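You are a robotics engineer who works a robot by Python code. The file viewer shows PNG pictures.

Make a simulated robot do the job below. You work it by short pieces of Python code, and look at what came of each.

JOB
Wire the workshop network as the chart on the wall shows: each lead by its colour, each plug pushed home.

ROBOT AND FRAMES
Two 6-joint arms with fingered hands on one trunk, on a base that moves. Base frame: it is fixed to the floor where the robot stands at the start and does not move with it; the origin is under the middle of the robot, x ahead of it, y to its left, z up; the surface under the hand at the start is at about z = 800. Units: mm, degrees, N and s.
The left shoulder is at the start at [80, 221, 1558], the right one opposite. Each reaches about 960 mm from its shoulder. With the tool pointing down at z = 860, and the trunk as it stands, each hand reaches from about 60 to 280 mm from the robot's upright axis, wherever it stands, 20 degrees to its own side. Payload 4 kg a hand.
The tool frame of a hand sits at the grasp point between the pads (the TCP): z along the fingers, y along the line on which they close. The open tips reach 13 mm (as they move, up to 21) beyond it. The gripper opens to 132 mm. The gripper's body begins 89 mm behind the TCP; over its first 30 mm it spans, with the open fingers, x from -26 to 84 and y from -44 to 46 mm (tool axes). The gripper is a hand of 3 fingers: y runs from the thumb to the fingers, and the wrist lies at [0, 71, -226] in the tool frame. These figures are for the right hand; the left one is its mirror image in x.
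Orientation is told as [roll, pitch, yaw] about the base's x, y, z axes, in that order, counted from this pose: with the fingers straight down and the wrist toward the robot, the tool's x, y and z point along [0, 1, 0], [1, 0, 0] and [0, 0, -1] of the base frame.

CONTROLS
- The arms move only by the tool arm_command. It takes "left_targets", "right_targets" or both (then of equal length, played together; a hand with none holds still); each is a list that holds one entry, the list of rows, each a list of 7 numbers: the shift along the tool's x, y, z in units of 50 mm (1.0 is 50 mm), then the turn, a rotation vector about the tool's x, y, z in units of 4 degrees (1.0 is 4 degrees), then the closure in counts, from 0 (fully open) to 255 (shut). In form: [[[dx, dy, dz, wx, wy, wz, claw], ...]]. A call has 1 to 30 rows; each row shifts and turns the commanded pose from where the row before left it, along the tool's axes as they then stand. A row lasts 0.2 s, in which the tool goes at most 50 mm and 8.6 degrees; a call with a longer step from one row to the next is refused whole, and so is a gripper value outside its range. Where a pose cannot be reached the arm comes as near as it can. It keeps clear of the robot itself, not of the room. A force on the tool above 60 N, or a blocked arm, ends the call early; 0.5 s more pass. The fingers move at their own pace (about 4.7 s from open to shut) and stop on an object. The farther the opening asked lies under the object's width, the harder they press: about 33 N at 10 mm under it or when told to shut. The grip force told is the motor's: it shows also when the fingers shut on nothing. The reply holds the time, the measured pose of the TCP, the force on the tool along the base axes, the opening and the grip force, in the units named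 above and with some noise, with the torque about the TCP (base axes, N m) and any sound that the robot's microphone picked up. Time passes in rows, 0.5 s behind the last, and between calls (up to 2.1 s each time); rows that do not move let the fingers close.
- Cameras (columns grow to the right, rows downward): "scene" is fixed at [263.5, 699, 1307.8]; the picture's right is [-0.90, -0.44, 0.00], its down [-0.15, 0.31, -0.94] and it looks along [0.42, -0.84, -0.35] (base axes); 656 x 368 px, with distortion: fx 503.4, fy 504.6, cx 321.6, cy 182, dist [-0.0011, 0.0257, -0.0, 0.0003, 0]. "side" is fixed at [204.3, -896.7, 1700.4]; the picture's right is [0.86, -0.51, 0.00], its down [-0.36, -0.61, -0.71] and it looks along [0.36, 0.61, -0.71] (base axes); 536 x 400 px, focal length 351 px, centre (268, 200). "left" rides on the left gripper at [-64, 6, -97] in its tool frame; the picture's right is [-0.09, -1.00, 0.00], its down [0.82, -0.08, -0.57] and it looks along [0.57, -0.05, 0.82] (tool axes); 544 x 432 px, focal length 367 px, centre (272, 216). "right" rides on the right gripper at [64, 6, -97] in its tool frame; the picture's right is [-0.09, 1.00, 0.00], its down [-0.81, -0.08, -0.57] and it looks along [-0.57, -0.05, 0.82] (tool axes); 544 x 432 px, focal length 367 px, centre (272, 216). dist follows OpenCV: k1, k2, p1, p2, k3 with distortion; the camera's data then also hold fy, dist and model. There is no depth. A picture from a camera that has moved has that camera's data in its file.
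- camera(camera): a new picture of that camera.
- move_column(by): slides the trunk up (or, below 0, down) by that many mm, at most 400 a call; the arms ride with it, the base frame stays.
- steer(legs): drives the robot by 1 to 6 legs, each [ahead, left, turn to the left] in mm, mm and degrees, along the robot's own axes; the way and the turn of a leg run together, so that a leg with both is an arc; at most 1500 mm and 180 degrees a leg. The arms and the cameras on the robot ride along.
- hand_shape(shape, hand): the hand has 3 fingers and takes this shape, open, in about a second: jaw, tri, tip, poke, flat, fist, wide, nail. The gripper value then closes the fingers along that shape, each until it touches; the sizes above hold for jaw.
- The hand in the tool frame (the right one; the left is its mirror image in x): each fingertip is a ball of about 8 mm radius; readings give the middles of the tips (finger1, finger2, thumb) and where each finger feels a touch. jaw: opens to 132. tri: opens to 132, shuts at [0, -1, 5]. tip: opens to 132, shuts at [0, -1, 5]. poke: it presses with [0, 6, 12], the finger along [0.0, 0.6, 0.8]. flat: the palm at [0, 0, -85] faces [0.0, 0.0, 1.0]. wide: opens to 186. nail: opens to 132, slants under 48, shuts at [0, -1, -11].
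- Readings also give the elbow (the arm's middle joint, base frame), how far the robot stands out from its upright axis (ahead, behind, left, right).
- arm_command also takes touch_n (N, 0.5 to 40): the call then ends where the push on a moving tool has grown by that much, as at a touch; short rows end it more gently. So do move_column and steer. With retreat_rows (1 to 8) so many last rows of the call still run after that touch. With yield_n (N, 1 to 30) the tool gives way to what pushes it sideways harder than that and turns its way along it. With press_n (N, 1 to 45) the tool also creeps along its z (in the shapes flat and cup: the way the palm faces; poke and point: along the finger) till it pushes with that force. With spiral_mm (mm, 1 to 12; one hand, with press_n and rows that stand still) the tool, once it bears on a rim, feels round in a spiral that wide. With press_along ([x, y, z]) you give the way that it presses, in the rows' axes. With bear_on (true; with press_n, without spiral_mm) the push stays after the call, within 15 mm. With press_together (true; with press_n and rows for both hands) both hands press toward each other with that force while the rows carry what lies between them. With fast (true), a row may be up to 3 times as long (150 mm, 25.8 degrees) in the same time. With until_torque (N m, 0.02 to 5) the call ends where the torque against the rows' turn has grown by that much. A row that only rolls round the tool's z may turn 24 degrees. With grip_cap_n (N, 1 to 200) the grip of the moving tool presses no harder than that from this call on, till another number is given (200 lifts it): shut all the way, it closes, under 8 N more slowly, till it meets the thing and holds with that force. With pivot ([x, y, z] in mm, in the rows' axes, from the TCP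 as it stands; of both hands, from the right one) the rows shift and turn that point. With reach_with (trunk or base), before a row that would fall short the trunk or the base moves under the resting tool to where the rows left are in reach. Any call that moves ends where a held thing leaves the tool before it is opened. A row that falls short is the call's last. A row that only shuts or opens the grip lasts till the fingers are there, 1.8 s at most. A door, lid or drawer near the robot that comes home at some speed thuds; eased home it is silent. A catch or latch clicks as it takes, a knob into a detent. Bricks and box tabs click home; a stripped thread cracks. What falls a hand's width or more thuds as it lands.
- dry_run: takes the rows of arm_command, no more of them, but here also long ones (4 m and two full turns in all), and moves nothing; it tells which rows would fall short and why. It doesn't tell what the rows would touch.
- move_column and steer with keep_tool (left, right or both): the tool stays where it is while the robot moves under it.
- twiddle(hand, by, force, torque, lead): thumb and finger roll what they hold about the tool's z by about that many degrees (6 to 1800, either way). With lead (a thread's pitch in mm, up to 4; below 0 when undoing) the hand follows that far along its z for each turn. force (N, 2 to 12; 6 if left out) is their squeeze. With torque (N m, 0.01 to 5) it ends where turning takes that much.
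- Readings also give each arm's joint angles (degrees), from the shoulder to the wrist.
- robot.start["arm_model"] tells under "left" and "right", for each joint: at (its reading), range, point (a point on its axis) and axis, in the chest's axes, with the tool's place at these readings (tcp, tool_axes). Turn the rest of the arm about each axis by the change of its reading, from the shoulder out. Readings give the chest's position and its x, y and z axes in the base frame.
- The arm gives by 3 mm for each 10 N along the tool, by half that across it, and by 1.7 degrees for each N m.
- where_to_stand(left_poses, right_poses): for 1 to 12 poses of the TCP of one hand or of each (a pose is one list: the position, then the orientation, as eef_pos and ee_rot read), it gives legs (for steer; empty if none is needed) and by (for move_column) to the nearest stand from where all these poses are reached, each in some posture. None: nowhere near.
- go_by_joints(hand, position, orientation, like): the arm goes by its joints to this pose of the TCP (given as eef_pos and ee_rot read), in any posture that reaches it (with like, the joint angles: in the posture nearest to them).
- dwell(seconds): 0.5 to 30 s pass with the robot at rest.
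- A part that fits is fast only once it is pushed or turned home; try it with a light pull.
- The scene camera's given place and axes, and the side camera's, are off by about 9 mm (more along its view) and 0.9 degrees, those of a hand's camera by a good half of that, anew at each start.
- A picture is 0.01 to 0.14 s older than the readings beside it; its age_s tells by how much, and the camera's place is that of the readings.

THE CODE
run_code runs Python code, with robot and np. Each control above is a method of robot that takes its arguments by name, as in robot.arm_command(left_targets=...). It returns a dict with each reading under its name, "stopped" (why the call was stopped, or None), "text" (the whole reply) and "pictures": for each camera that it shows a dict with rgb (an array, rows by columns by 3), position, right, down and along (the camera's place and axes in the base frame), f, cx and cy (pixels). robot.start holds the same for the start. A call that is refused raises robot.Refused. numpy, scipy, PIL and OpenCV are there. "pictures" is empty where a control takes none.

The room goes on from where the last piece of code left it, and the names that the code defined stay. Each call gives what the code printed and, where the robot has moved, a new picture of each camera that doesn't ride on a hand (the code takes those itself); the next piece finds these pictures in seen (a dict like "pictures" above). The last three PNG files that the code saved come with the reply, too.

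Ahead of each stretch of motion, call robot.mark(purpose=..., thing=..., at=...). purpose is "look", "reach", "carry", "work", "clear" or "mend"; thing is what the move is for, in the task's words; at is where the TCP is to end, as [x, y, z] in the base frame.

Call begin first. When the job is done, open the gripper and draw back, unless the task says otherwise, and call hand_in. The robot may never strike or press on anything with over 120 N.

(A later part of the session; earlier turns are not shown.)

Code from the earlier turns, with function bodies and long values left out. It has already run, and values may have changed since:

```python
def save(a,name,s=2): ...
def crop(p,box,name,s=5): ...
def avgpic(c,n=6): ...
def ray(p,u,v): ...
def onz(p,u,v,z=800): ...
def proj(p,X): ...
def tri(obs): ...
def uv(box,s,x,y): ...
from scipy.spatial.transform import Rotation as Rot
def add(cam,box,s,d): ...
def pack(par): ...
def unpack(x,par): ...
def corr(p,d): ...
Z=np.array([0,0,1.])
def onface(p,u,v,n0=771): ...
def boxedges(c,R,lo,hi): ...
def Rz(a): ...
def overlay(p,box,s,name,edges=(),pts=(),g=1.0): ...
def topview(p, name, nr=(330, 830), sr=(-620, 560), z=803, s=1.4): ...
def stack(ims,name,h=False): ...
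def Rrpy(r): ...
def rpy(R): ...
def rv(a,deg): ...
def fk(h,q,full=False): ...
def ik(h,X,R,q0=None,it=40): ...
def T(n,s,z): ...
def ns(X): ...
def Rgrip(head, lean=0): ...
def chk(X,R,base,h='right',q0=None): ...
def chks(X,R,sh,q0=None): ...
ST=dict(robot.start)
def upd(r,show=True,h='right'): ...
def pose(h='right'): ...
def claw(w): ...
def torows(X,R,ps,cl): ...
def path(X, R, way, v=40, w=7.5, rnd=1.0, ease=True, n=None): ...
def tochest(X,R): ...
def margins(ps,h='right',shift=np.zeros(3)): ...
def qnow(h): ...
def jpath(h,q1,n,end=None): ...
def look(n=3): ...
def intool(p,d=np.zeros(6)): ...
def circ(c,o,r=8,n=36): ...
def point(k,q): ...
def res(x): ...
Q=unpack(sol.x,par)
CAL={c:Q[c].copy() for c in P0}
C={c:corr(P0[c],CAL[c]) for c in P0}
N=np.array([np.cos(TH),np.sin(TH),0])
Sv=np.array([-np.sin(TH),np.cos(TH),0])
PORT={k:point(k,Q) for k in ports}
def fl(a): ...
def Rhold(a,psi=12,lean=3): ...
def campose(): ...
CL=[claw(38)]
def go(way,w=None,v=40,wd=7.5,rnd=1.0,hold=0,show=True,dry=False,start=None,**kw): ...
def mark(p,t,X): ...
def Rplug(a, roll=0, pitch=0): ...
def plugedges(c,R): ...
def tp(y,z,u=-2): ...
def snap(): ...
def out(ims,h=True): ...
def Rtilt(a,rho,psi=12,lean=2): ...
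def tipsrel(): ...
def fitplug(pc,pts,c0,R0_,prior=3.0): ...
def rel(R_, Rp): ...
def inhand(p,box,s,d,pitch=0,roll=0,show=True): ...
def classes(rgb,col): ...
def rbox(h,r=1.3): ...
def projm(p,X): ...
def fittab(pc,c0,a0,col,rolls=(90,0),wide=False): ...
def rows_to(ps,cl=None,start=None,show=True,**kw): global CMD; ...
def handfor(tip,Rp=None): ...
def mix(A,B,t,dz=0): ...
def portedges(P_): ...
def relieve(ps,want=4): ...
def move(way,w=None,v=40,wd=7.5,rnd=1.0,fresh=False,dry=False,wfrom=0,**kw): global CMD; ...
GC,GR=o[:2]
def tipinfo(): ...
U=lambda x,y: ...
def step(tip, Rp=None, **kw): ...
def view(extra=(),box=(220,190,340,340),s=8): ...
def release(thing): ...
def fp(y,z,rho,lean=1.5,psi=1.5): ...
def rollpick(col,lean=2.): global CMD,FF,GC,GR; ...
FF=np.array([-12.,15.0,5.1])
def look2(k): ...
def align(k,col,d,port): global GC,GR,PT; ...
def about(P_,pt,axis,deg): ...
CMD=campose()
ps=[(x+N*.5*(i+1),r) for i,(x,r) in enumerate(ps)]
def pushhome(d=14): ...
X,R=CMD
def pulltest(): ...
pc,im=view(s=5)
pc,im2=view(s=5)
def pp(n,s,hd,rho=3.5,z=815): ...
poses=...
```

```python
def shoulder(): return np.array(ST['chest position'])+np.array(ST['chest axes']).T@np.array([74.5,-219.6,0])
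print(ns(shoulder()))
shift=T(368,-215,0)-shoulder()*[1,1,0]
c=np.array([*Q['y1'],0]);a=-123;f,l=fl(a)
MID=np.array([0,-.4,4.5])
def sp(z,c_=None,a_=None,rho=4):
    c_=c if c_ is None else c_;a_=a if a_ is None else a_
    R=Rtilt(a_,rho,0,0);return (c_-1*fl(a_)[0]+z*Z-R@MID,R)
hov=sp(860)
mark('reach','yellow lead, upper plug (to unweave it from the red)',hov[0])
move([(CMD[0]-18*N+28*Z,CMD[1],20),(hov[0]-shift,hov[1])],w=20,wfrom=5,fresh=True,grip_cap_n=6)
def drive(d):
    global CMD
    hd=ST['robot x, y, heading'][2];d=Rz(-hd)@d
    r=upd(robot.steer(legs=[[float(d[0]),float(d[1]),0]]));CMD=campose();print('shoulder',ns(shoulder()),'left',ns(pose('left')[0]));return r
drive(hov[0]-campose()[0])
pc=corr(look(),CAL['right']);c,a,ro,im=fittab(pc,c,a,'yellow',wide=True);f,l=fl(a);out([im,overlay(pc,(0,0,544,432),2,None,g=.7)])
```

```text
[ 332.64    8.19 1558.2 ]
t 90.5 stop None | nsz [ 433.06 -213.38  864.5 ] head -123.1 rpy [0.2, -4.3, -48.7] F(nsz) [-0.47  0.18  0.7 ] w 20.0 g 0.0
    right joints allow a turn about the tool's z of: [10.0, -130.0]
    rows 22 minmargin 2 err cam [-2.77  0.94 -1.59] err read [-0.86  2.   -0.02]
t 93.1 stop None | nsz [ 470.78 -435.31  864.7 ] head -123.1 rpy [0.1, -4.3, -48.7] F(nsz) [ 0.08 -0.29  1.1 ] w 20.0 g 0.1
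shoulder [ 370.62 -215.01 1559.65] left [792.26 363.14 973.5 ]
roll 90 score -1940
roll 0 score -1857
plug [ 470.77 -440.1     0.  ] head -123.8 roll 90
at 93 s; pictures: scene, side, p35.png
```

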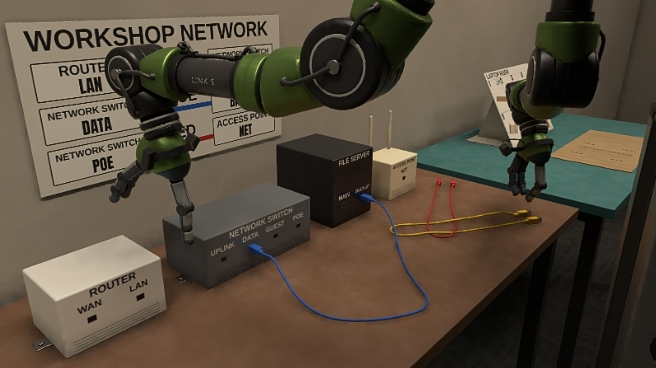

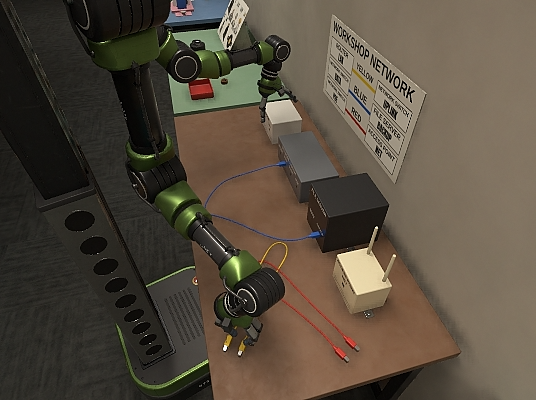

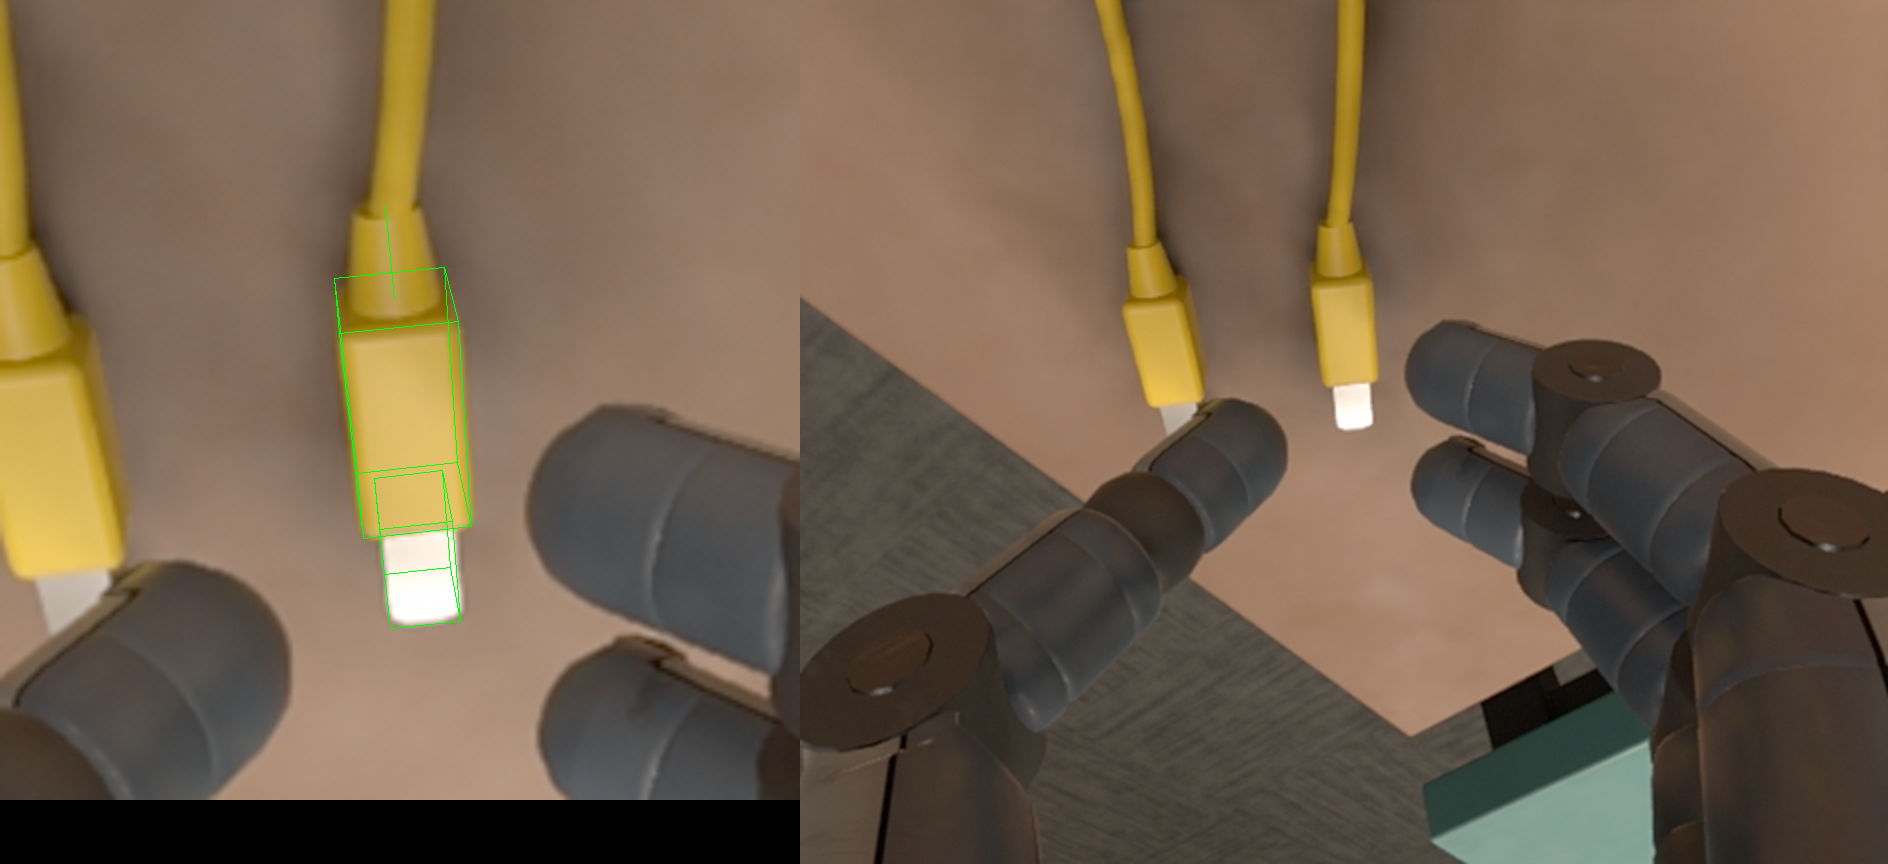

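```python
def standpick():
    g=sp(811)
    move([(g[0]+14*Z,g[1]),g+(8,)],v=20,rnd=.6,fresh=True);tipsrel()
    CL[0]=claw(8);rows_to([CMD,CMD],grip_cap_n=8);tipsrel()
    assert ST['right_gripper_force']>4 and ST['right_width']>8
standpick()
x1=T(616,-242,0);put=T(696,-456,0)
def arc(ang,rad,z): return sp(z,x1+rad*fl(ang)[0],ang)
mark('carry','yellow plug over the red strand (unweaving)',sp(814,put,-68)[0])
move([arc(-124,241,845)+(20,),arc(-113,218,905),arc(-95,213,912),arc(-76,213,908),arc(-68,220,880),sp(842,put,-68)+(20,)],v=35)
pc=corr(look(),CAL['right'])
out([overlay(pc,(0,0,544,432),2,None,pts=[put+803*Z],g=.7),overlay(avgpic('scene',4),(360,150,560,270),5,None,g=.7)])
```

```text
t 94.9 stop None | nsz [ 472.63 -440.09  816.  ] head -123.7 rpy [0.1, -4.1, -49.3] F(nsz) [-0.27  0.24 -0.1 ] w 20.0 g 0.0
    right joints allow a turn about the tool's z of: [200.0, -130.0]
    rows 5 minmargin 3 err cam [ 0.18 -0.87  0.2 ] err read [ 1.23 -0.77  0.48]
tips u,l,z [[-13.2, 18.7, 812.3], [11.2, 19.2, 810.3], [-0.4, -18.0, 810.3]] [[12.8, 17.7, 4.7], [-11.5, 18.1, 6.7], [0.0, -19.1, 4.1]]
t 95.9 stop None | nsz [ 472.65 -439.77  815.8 ] head -123.8 rpy [0.0, -4.1, -49.4] F(nsz) [-0.1  -0.03 -0.4 ] w 13.1 g 8.6
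    right_mean force: [0.1, 0.12, -0.03] | right_touch: [[9.9, 6.9, 3.6], [-10.7, 5.9, 3.4], [-0.5, -7.7, 4.4]] | right joints allow a turn about the tool's z of: [200.0, -130.0]
tips u,l,z [[-12.1, 13.7, 813.1], [10.6, 13.5, 811.5], [-0.3, -12.0, 812.0]] [[11.5, 13.0, 3.3], [-11.2, 12.7, 4.9], [-0.3, -12.7, 2.6]]
t 99.7 stop None | nsz [ 695.8  -455.18  846.6 ] head -67.9 rpy [0.4, -4.1, 6.5] F(nsz) [-0.1  -0.03 -0.2 ] w 13.0 g 8.2
    right_touch: [[10.2, 7.1, 3.9], [-10.7, 6.0, 3.5], [0.1, -7.1, 3.2]] | right joints allow a turn about the tool's z of: [230.0, -110.0]
    rows 15 minmargin 4 err cam [ 0.04 -0.79 -1.05] err read [ 0.09 -0.14  0.08]
at 100 s; pictures: scene, side
```

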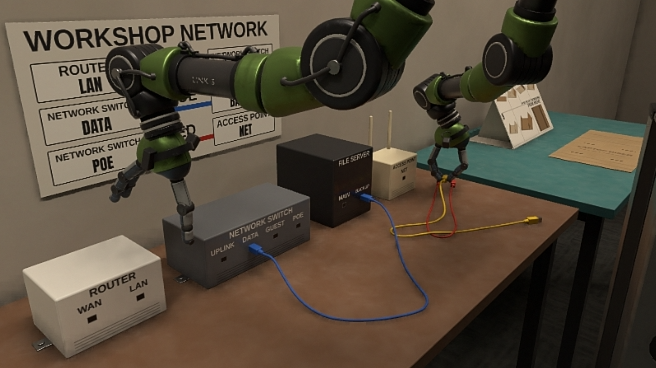

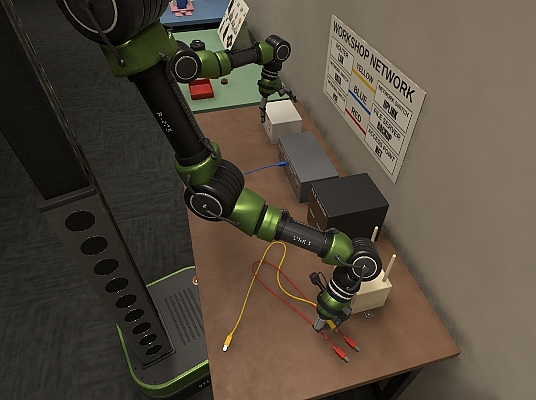

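View /workdir/runs/start0/p36.png

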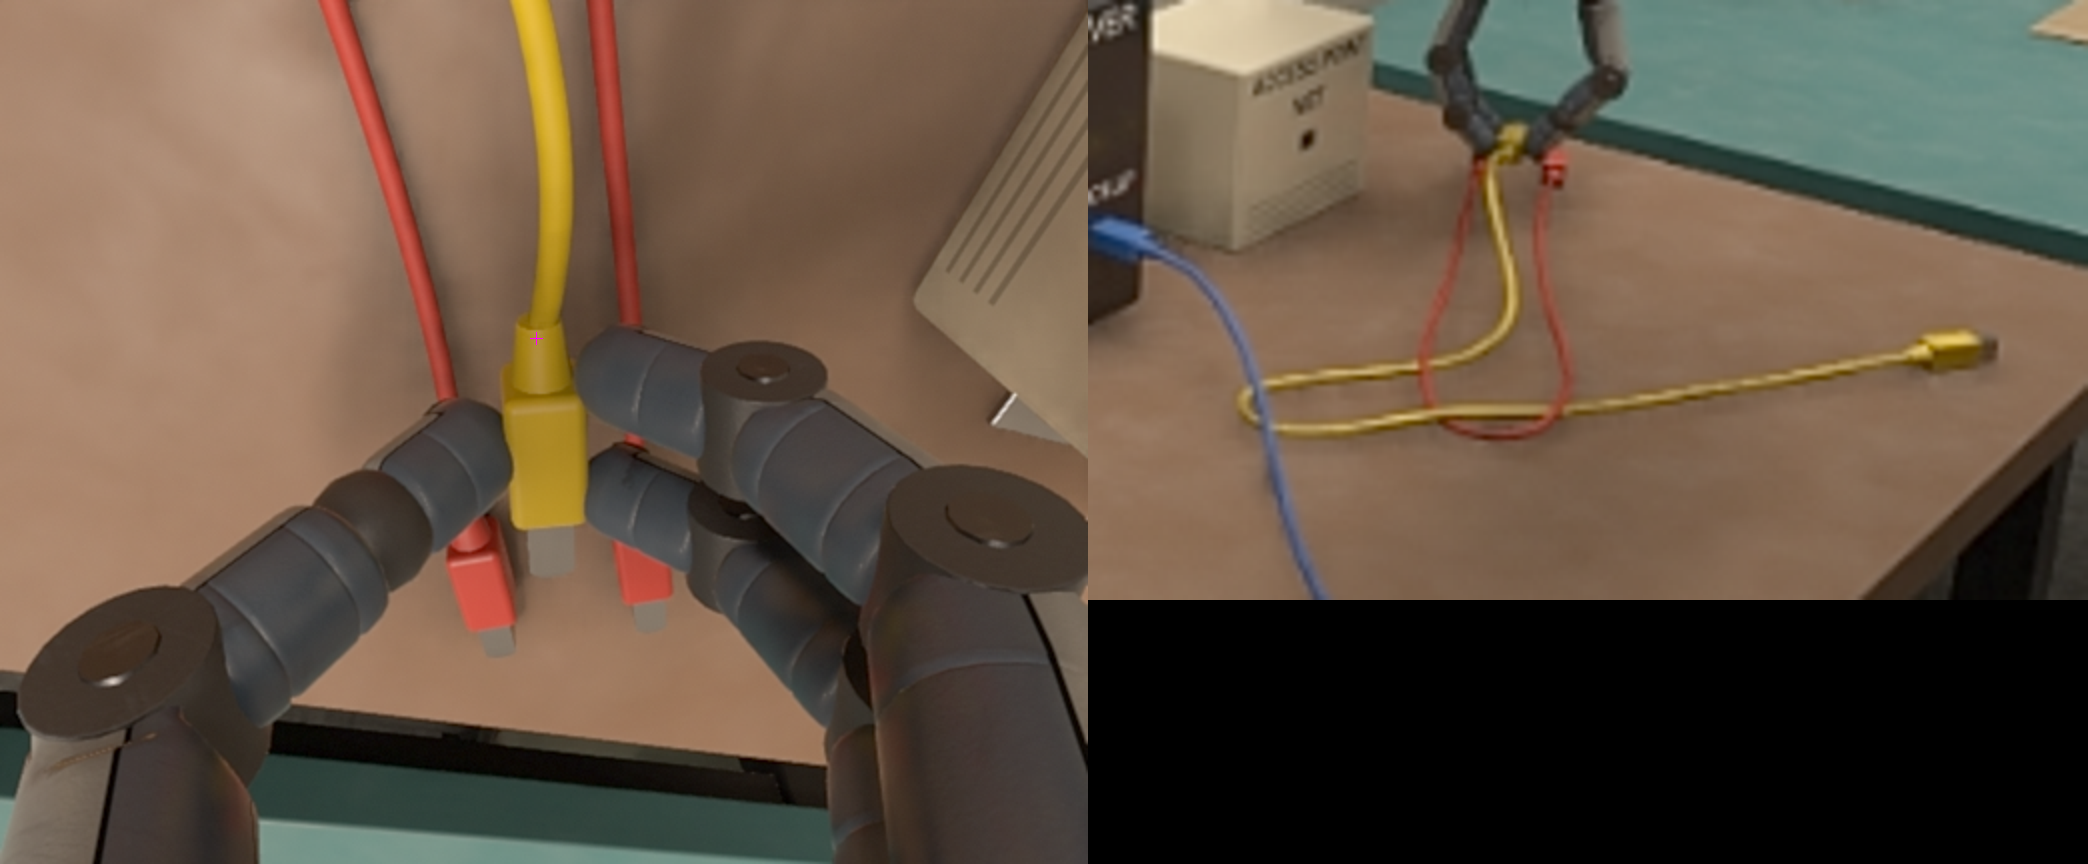

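```python
c,a,ro,im=fittab(pc,np.array([*Q['r2'],0]),-66,'red',(90,));f,l=fl(a)
g=sp(813.5,put-2*fl(-68)[0],-68)
move([g],v=12,rnd=.5)
CL[0]=claw(20);rows_to([CMD])
i0=overlay(look(),(150,0,400,330),2.5,None,g=.7)
hov=fp(5,836,17)
mark('reach','red lead, front plug',hov[0])
move([(CMD[0]+24*Z,CMD[1]),hov],w=14,wfrom=3,v=22,rnd=.7,grip_cap_n=5)
pc=corr(look(),CAL['right']);c,a,ro,im=fittab(pc,c,a,'red');f,l=fl(a);out([i0,overlay(pc,(100,0,500,330),2.5,None,plugedges(c+807.6*Z,Rplug(a,90)),g=.7)]);print(ST['right_fingertips'])
```

```text
roll 90 score -1243
plug [ 700.53 -520.23    0.  ] head -64.6 roll 90
t 100.9 stop None | nsz [ 694.12 -454.4   818.3 ] head -67.9 rpy [0.4, -4.1, 6.5] F(nsz) [1.18 0.23 0.5 ] w 12.0 g 8.1
    right_touch: [[10.3, 6.3, 3.5], [-12.0, 5.4, 4.4], [-0.6, -6.9, 4.7]] | right joints allow a turn about the tool's z of: [230.0, -110.0]
    rows 4 minmargin 18 err cam [-1.21  0.16  1.29] err read [-0.83 -1.21  0.28]
t 101.8 stop None | nsz [ 694.22 -454.37  818.3 ] head -67.9 rpy [0.4, -4.1, 6.5] F(nsz) [ 0.31 -0.74 -0.3 ] w 19.4 g 0.1
    right_mean force: [0.13, -0.35, 0.09] | right joints allow a turn about the tool's z of: [230.0, -110.0]
t 103.5 stop None | nsz [ 688.75 -523.69  837.9 ] head -63.8 rpy [-1.9, -17.2, 11.2] F(nsz) [ 0.25 -0.14  0.3 ] w 13.2 g 0.1
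    right joints allow a turn about the tool's z of: [260.0, -90.0]
    rows 6 minmargin 19 err cam [-0.04 -0.2   0.59] err read [-0.85 -0.75  1.79]
roll 90 score -2631
roll 0 score -2441
plug [ 700.75 -519.52    0.  ] head -59.2 roll 90
[[11.5, 15.8, 4.6], [-13.0, 14.8, 5.1], [0.6, -16.1, 4.2]]
at 104 s; pictures: scene, side, p37.png
```

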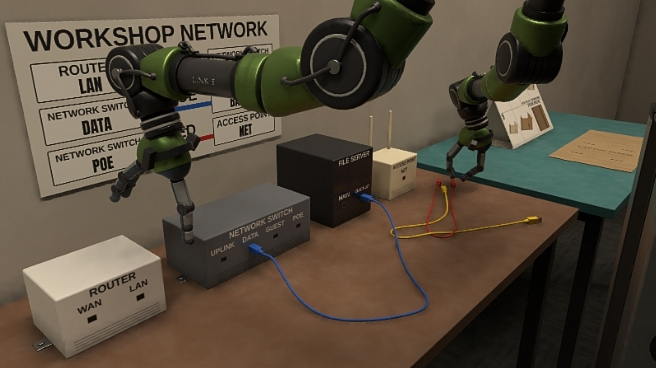

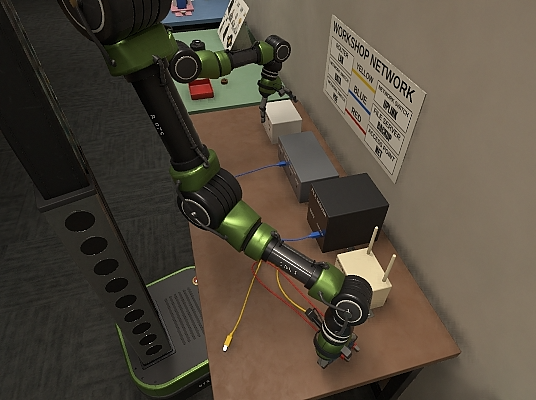

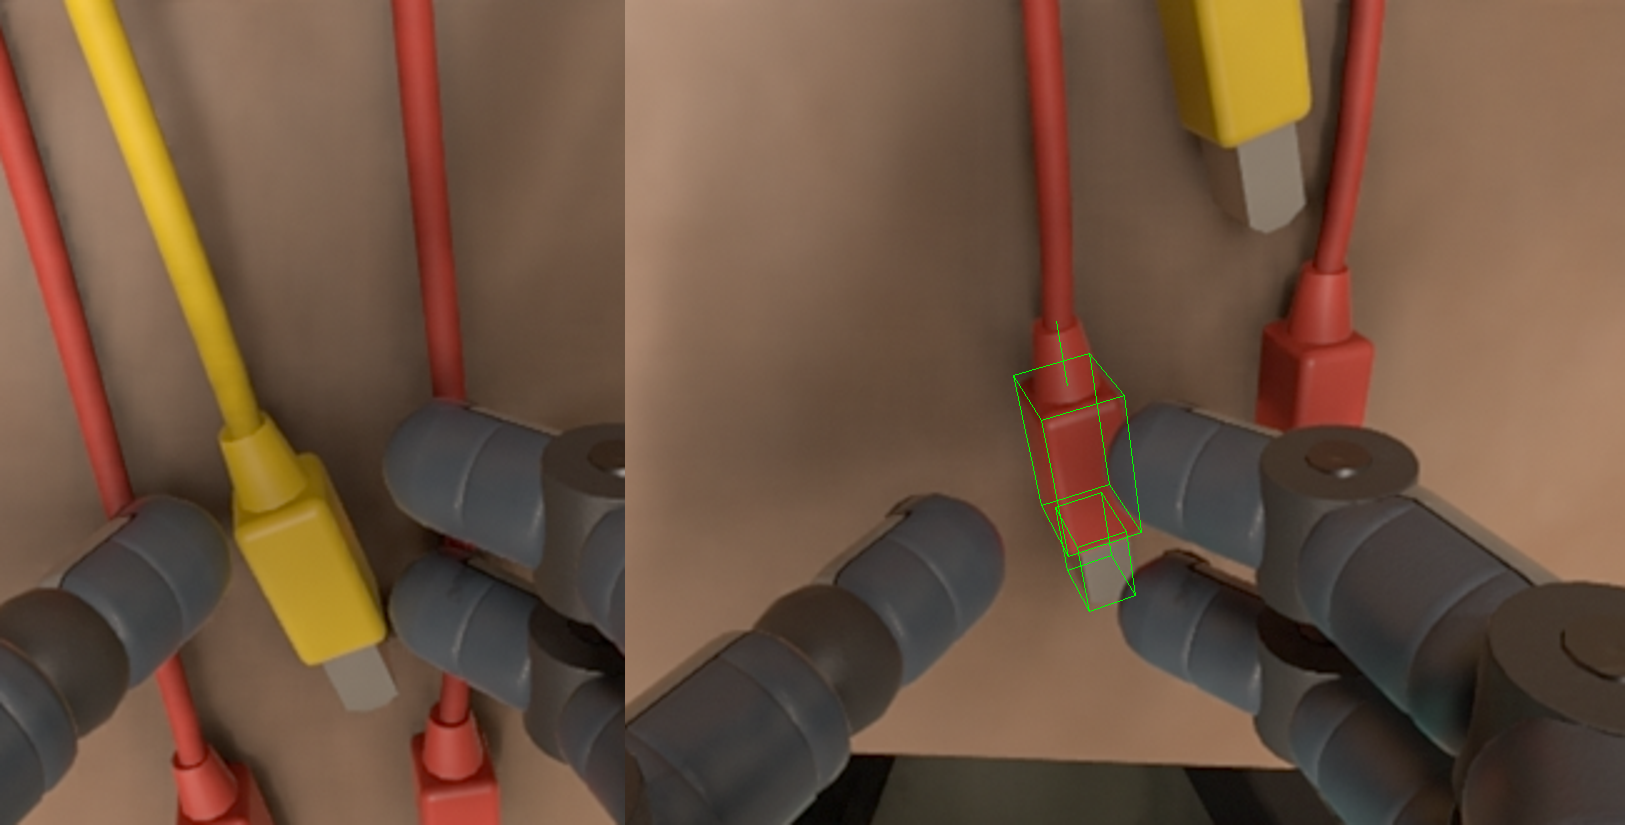

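```python
a=-60.5;f,l=fl(a)
def rollpick(col,lean=2.,back=0.):
    global CMD,GC,GR,FF
    mark('work',col+' plug, roll it flat in the pinch',fp(25,808,3.5)[0])
    CMD=campose();e=lean-1.5;dz=e*.25
    ps=path(*CMD,[fp(5.5,827,17)],v=8,w=6,rnd=.3)+[fp(5.5,824,17),fp(5.5,821.5,17),fp(8.5,821.2,18),fp(11.5,820.6,19),fp(14,819.9,19),fp(16.5,818.8,19),fp(19,817.3,16),fp(20.7,815.6,13)]
    assert min(margins(ps+[fp(24.5,806,3.5)])[0])>=0
    r=rows_to(ps);tipsrel()
    im0=overlay(look(),(180,130,380,330),4,None,g=.6)
    tch=r.get('right_touch')
    if not tch or not(np.ndim(tch[0]) or np.ndim(tch[1])): out(im0);raise Exception('lost the plug')
    w0=CL[0];CL[0]=claw(10.5);b=back
    rows_to([fp(22.3-.4*b,813.8+dz*.3,10,1.5+e*.3),fp(23.3-.7*b,811.5+dz*.6,7,1.5+e*.6),fp(24-.9*b,809+dz,4.5,lean),fp(24.5-b,807.3+dz,3.5,lean),fp(24.5-b,806.3+dz,3.5,lean)],[w0]*2+[CL[0]]*3,grip_cap_n=4);tipsrel()
    pc=corr(look(),CAL['right'])
    c2,a2,_,im=fittab(pc,c+(7-b)*l+1.5*f,a,col,(0,));print((c2-c)@f,(c2-c)@l);out([im0,im])
    X,R=campose();GC=R.T@(c2+807*Z-X);GR=R.T@Rplug(a2,6,0)
rollpick('red',2.5,3.5)
```

```text
t 106.1 stop None | nsz [ 705.08 -514.15  818.3 ] head -58.9 rpy [-2.0, -13.1, 16.0] F(nsz) [-0.87 -0.24  4.1 ] w 13.0 g 0.1
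    right_touch: [[8.6, 9.2, 6.6], [-11.5, 7.6, 7.2], [3.1, -14.7, 13.5]] | right joints allow a turn about the tool's z of: [250.0, -90.0]
tips u,l,z [[-14.5, 21.7, 816.5], [9.1, 22.1, 815.7], [-2.5, -9.2, 810.1]] [[11.5, 15.8, 4.6], [-12.1, 15.2, 6.2], [0.6, -16.1, 4.2]]
t 107.7 stop None | nsz [ 705.33 -515.02  814.2 ] head -58.7 rpy [-2.5, -3.2, 15.9] F(nsz) [-1.31 -0.88  9.9 ] w 15.0 g 4.2
    right_touch: [[11.5, 11.1, 8.8], [-10.6, 10.9, 3.8], [3.6, -12.4, 9.9]] | right joints allow a turn about the tool's z of: [60.0, -100.0]
tips u,l,z [[-14.7, 19.5, 810.3], [9.2, 20.4, 811.6], [-3.0, -7.7, 811.5]] [[11.9, 13.8, 4.8], [-12.0, 14.0, 4.6], [1.0, -13.6, 2.5]]
roll 0 score -3521
plug [ 707.73 -519.26    0.  ] head -64.2 roll 0
3.213598642539076 6.193908777835198
at 108 s; pictures: scene, side, p38.png
```

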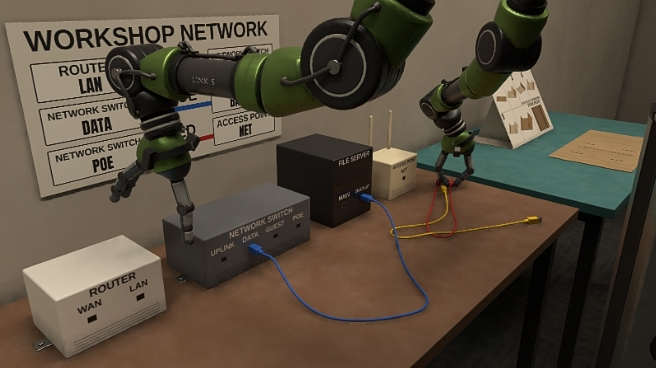

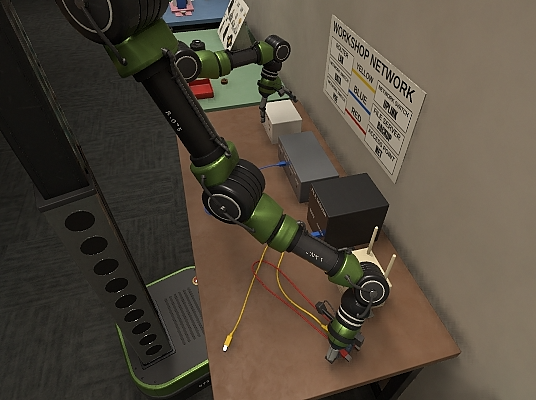

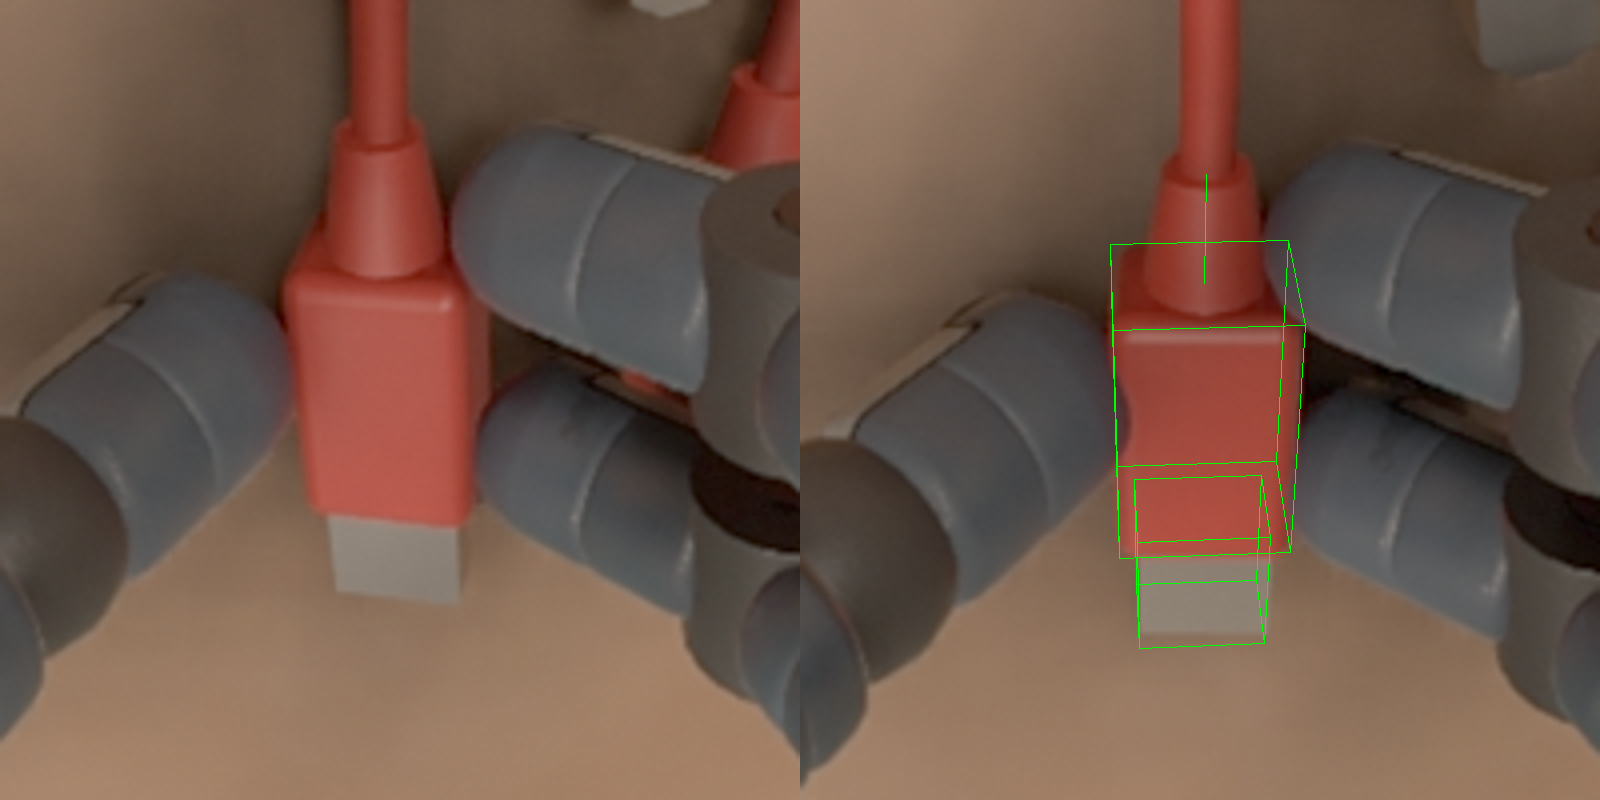

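```python
def cp(n,s,z,hd,pitch=0): return handfor(T(n,s,z)+Rplug(hd,0,pitch)[:,0]*26.5,Rplug(hd,0,pitch))
way=[(CMD[0]+4*Z,CMD[1],2.5),(CMD[0]+22*Z-4*l,CMD[1],15),cp(665,-505,900,-58,5),cp(590,-430,1010,-35,12),cp(545,-290,1070,-5,15),cp(530,-110,1060,20,15),cp(525,60,980,30,10),cp(530,140,900,25,3)]
mark('carry','red plug to NETWORK SWITCH POE, over the yellow lead',handfor(PORT['POE']-20*N)[0])
ps=relieve(path(*CMD,way,44,7.5,1));print(len(ps),margins(ps))
d=robot.dry_run(right_targets=[torows(*CMD,ps,CL[0])]);print(d['text'])
if 'every row' in d['text']:
    rows_to(ps,grip_cap_n=8)
def tops(): out([topview(corr(avgpic('scene',4),CAL['scene']),None),topview(corr(avgpic('side',4),CAL['side']),None)],False)
tops()
```

```text
26 ([26, 27, 31, 28, 23, 20, 20, 21, 24, 21, 15, 10, 5, 3, 3, 4, 4, 4, 5, 4, 4, 4, 4, 4, 3, 2], array([ -61.24,    7.3 ,   78.32,  -34.12, -113.22,  -47.67]))
right hand would fall short: row 11, 12, 13, 14, 15, 16, 17, 18, 19, 20, 21, 22, 23, 24, 25, 26 (row 11: the arm would meet the robot's body; short by 32.0 mm and 6.0 degrees; another posture of the arm reaches the last pose; with reach_with the robot looks for a place from which the rows are in reach)
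right fingertips at the last pose, as now bent (base frame): [[524.0, 2.0, 902.0], [547.0, 9.0, 904.0], [543.0, -22.0, 906.0]]
at 108 s; pictures: scene, side, p39.png
```

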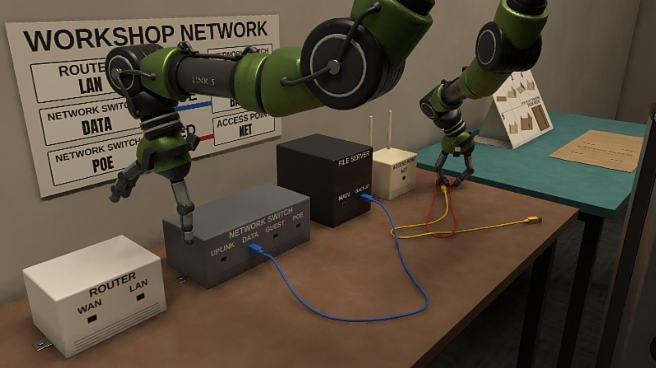

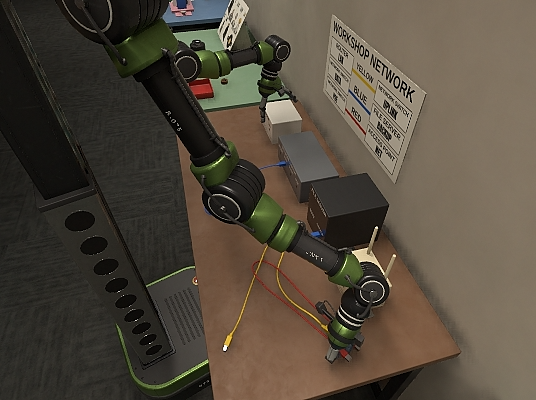

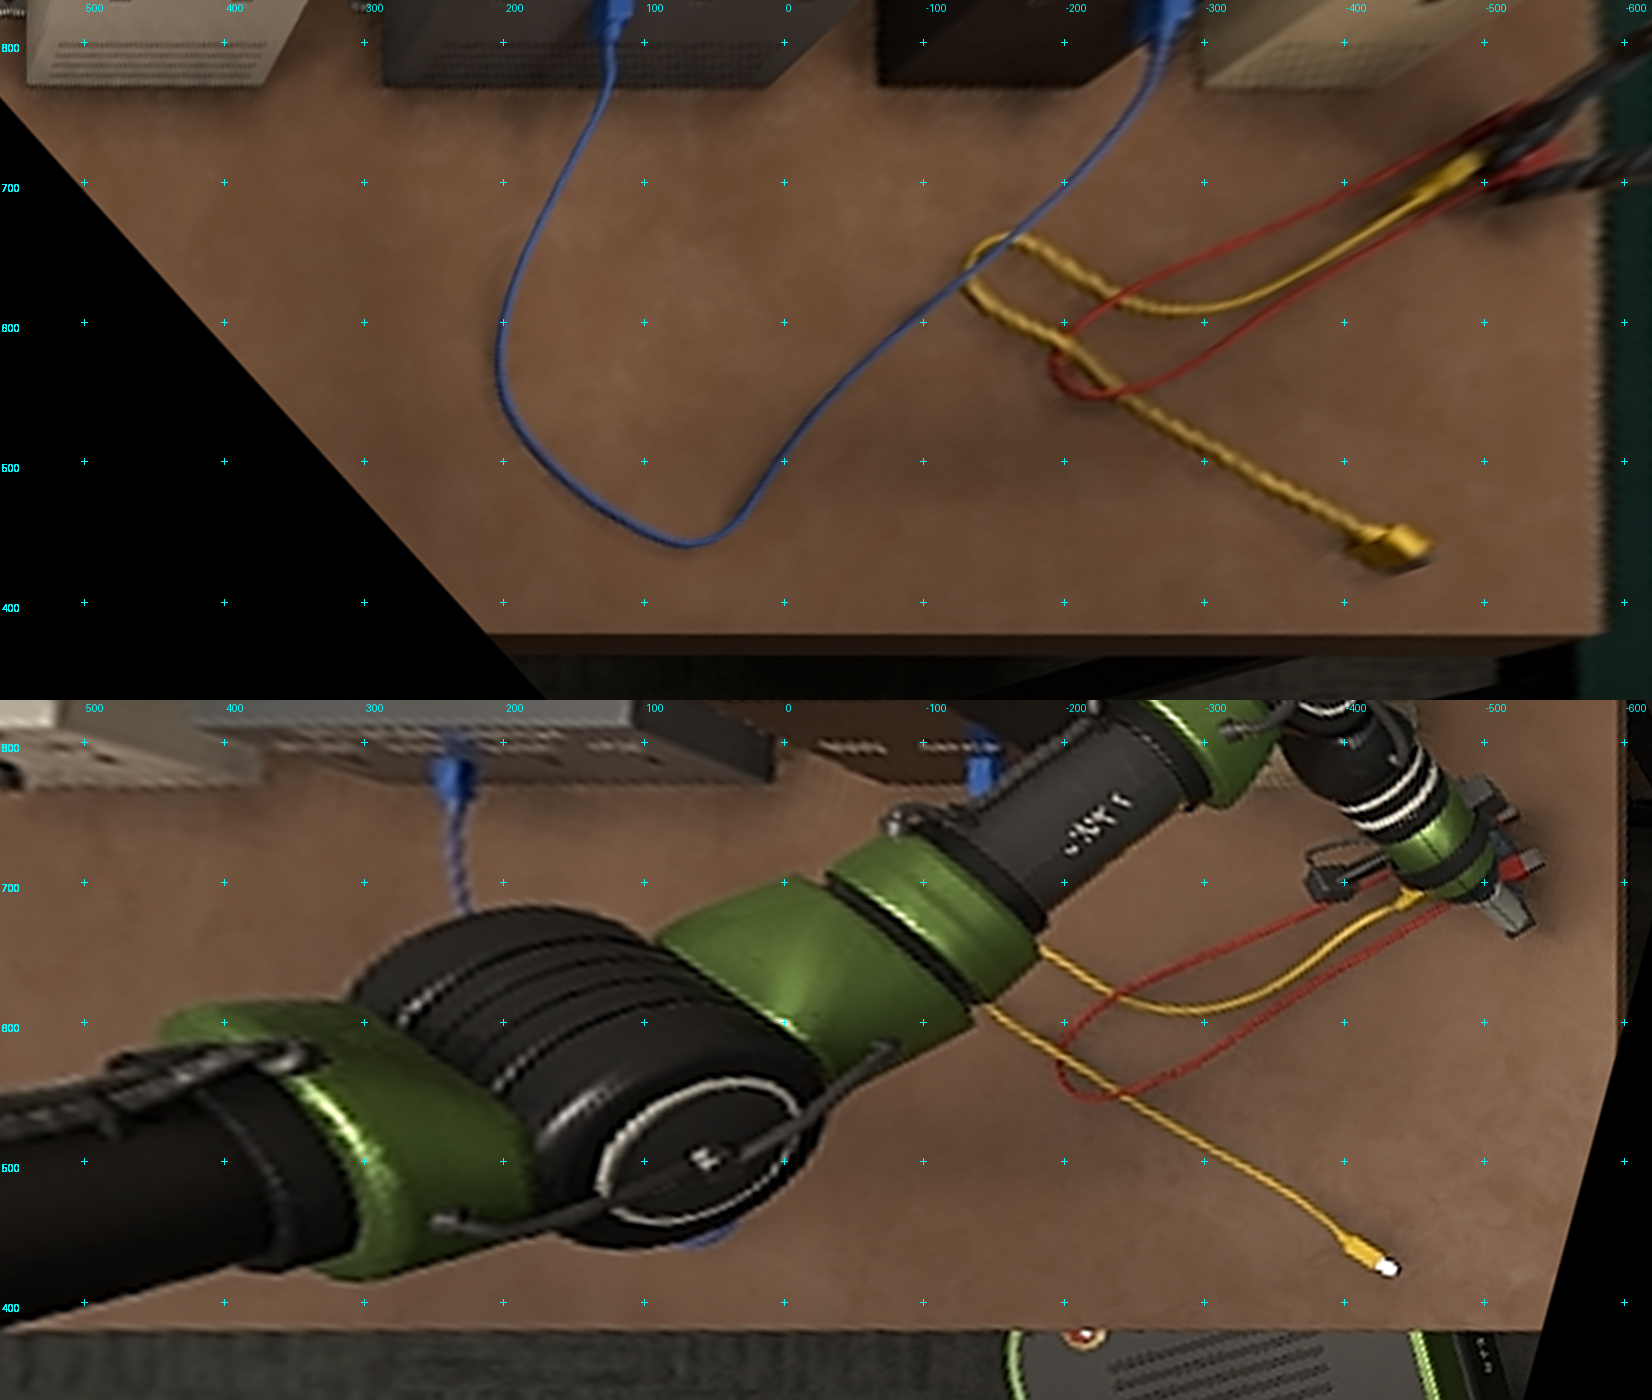

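```python
pre=[(CMD[0]+4*Z,CMD[1],2.5),(CMD[0]+22*Z-4*l,CMD[1],15)]
cands=[
 [cp(660,-505,890,-60,3),cp(585,-440,970,-50,5),cp(560,-290,1010,-30,5),cp(560,-110,1000,0,5),cp(555,50,950,20,5),cp(550,140,890,20,0)],
 [cp(660,-505,890,-60,3),cp(600,-440,970,-50,5),cp(600,-290,1030,-25,10),cp(600,-110,1020,5,10),cp(575,50,950,20,5),cp(560,140,890,20,0)],
 [cp(650,-505,880,-60,0),cp(560,-440,930,-50,0),cp(545,-290,950,-25,5),cp(545,-110,950,0,5),cp(545,50,920,20,5),cp(550,140,880,20,0)]]
PS=[]
for w in cands:
    ps=relieve(path(*CMD,pre+w,44,7.5,1));PS.append(ps);print(len(ps),margins(ps)[0])
    print(robot.dry_run(right_targets=[torows(*CMD,ps,CL[0])])['text'].split('\n')[0])
```

```text
24 [26, 27, 31, 28, 22, 18, 16, 15, 14, 12, 9, 6, 4, 4, 4, 4, 4, 4, 4, 4, 4, 4, 3, 2]
right hand would fall short: row 12, 13, 14, 15, 16, 17, 18, 19, 20, 21, 22, 23, 24 (row 12: the arm would meet the robot's body; short by 42.0 mm and 6.0 degrees; another posture of the arm reaches the last pose; with reach_with the robot looks for a place from which the rows are in reach)
24 [26, 27, 31, 28, 22, 18, 15, 14, 13, 12, 10, 7, 5, 4, 4, 4, 4, 4, 4, 4, 4, 4, 3, 3]
every row is in reach
23 [26, 28, 31, 27, 22, 18, 17, 18, 18, 19, 18, 14, 9, 5, 4, 4, 4, 4, 4, 4, 4, 4, 4]
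right hand would fall short: row 11, 12, 13, 14, 15, 16 (row 11: the arm would meet the robot's body; short by 33.0 mm and 6.0 degrees; another posture of the arm reaches the last pose; with reach_with the robot looks for a place from which the rows are in reach)
at 108 s; pictures: scene, side
```

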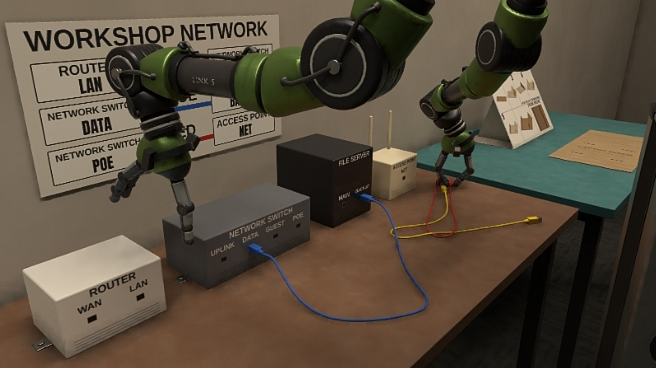

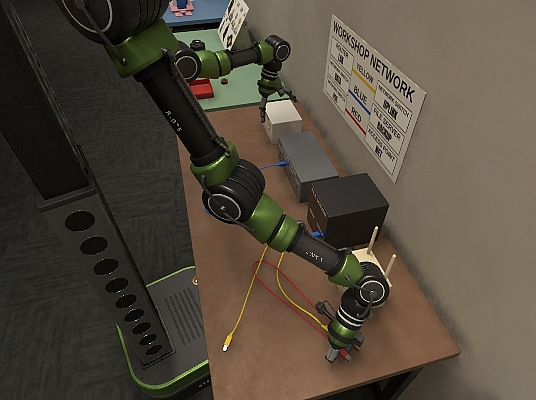

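```python
rows_to(PS[1],grip_cap_n=8)
tops()
out([overlay(avgpic('scene',6),(280,160,560,340),4.5,None,g=.7),overlay(look(),(180,130,380,330),4,None,g=.6)])
```

```text
Traceback (most recent call last):
  File "code63", line 2, in <module>
    rows_to(PS[1],grip_cap_n=8)
    ~~~~~~~^^^^^^^^^^^^^^^^^^^^
  File "code39", line 6, in rows_to
    r=upd(robot.arm_command(right_targets=[torows(X,R,ps,CL[0] if cl is None else cl)],**kw),show);CMD=ps[-1];return r
          ~~~~~~~~~~~~~~~~~^^^^^^^^^^^^^^^^^^^^^^^^^^^^^^^^^^^^^^^^^^^^^^^^^^^^^^^^^^^^^^^^^
Refused: row 14 steps farther than a row can; nothing moved
at 108 s; pictures: scene, side
```

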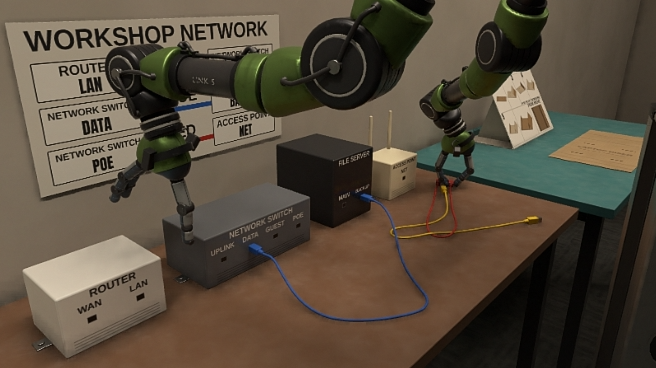

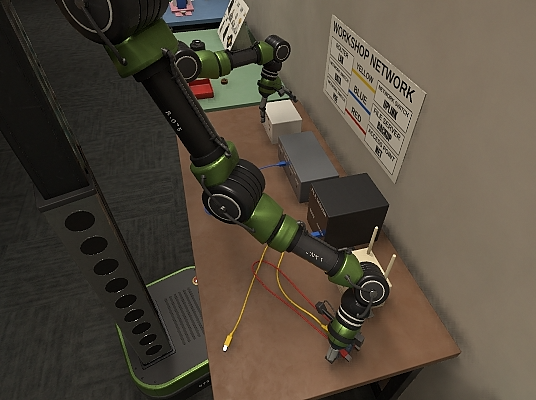

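```python
def respace(st,ps):
    al=[st]+ps;d=[max(1,np.linalg.norm(B[0]-A[0])/47,np.degrees(Rot.from_matrix(A[1].T@B[1]).magnitude())/8) for A,B in zip(al[:-1],al[1:])]
    if max(d)<=1: return ps
    cs=np.r_[0,np.cumsum(d)];o=[]
    for t in np.linspace(0,cs[-1],int(np.ceil(cs[-1]))+1)[1:]:
        i=min(np.searchsorted(cs,t,'right')-1,len(d)-1);o.append(mix(al[i],al[i+1],(t-cs[i])/d[i]))
    return o
_rel=relieve
def relieve(ps,want=4): return respace(CMD,_rel(ps,want))
ps=respace(CMD,PS[1]);print(len(ps))
rows_to(ps,grip_cap_n=8)
tops()
out([overlay(avgpic('scene',6),(280,160,560,340),4.2,None,g=.7),overlay(look(),(180,130,380,330),3.7,None,g=.6)])
```

```text
25
t 113.9 stop None | nsz [552.27 136.72 900.3 ] head 26.0 rpy [-1.8, 2.5, 100.3] F(nsz) [-0.26  0.55 -0.4 ] w 13.3 g 5.4
    right_touch: [[7.4, 7.7, 5.0], [-10.8, 5.9, 4.8], [-0.7, -8.4, 3.4]] | right joints allow a turn about the tool's z of: [0.0, -120.0]
at 114 s; pictures: scene, side, p40.png, p41.png
```

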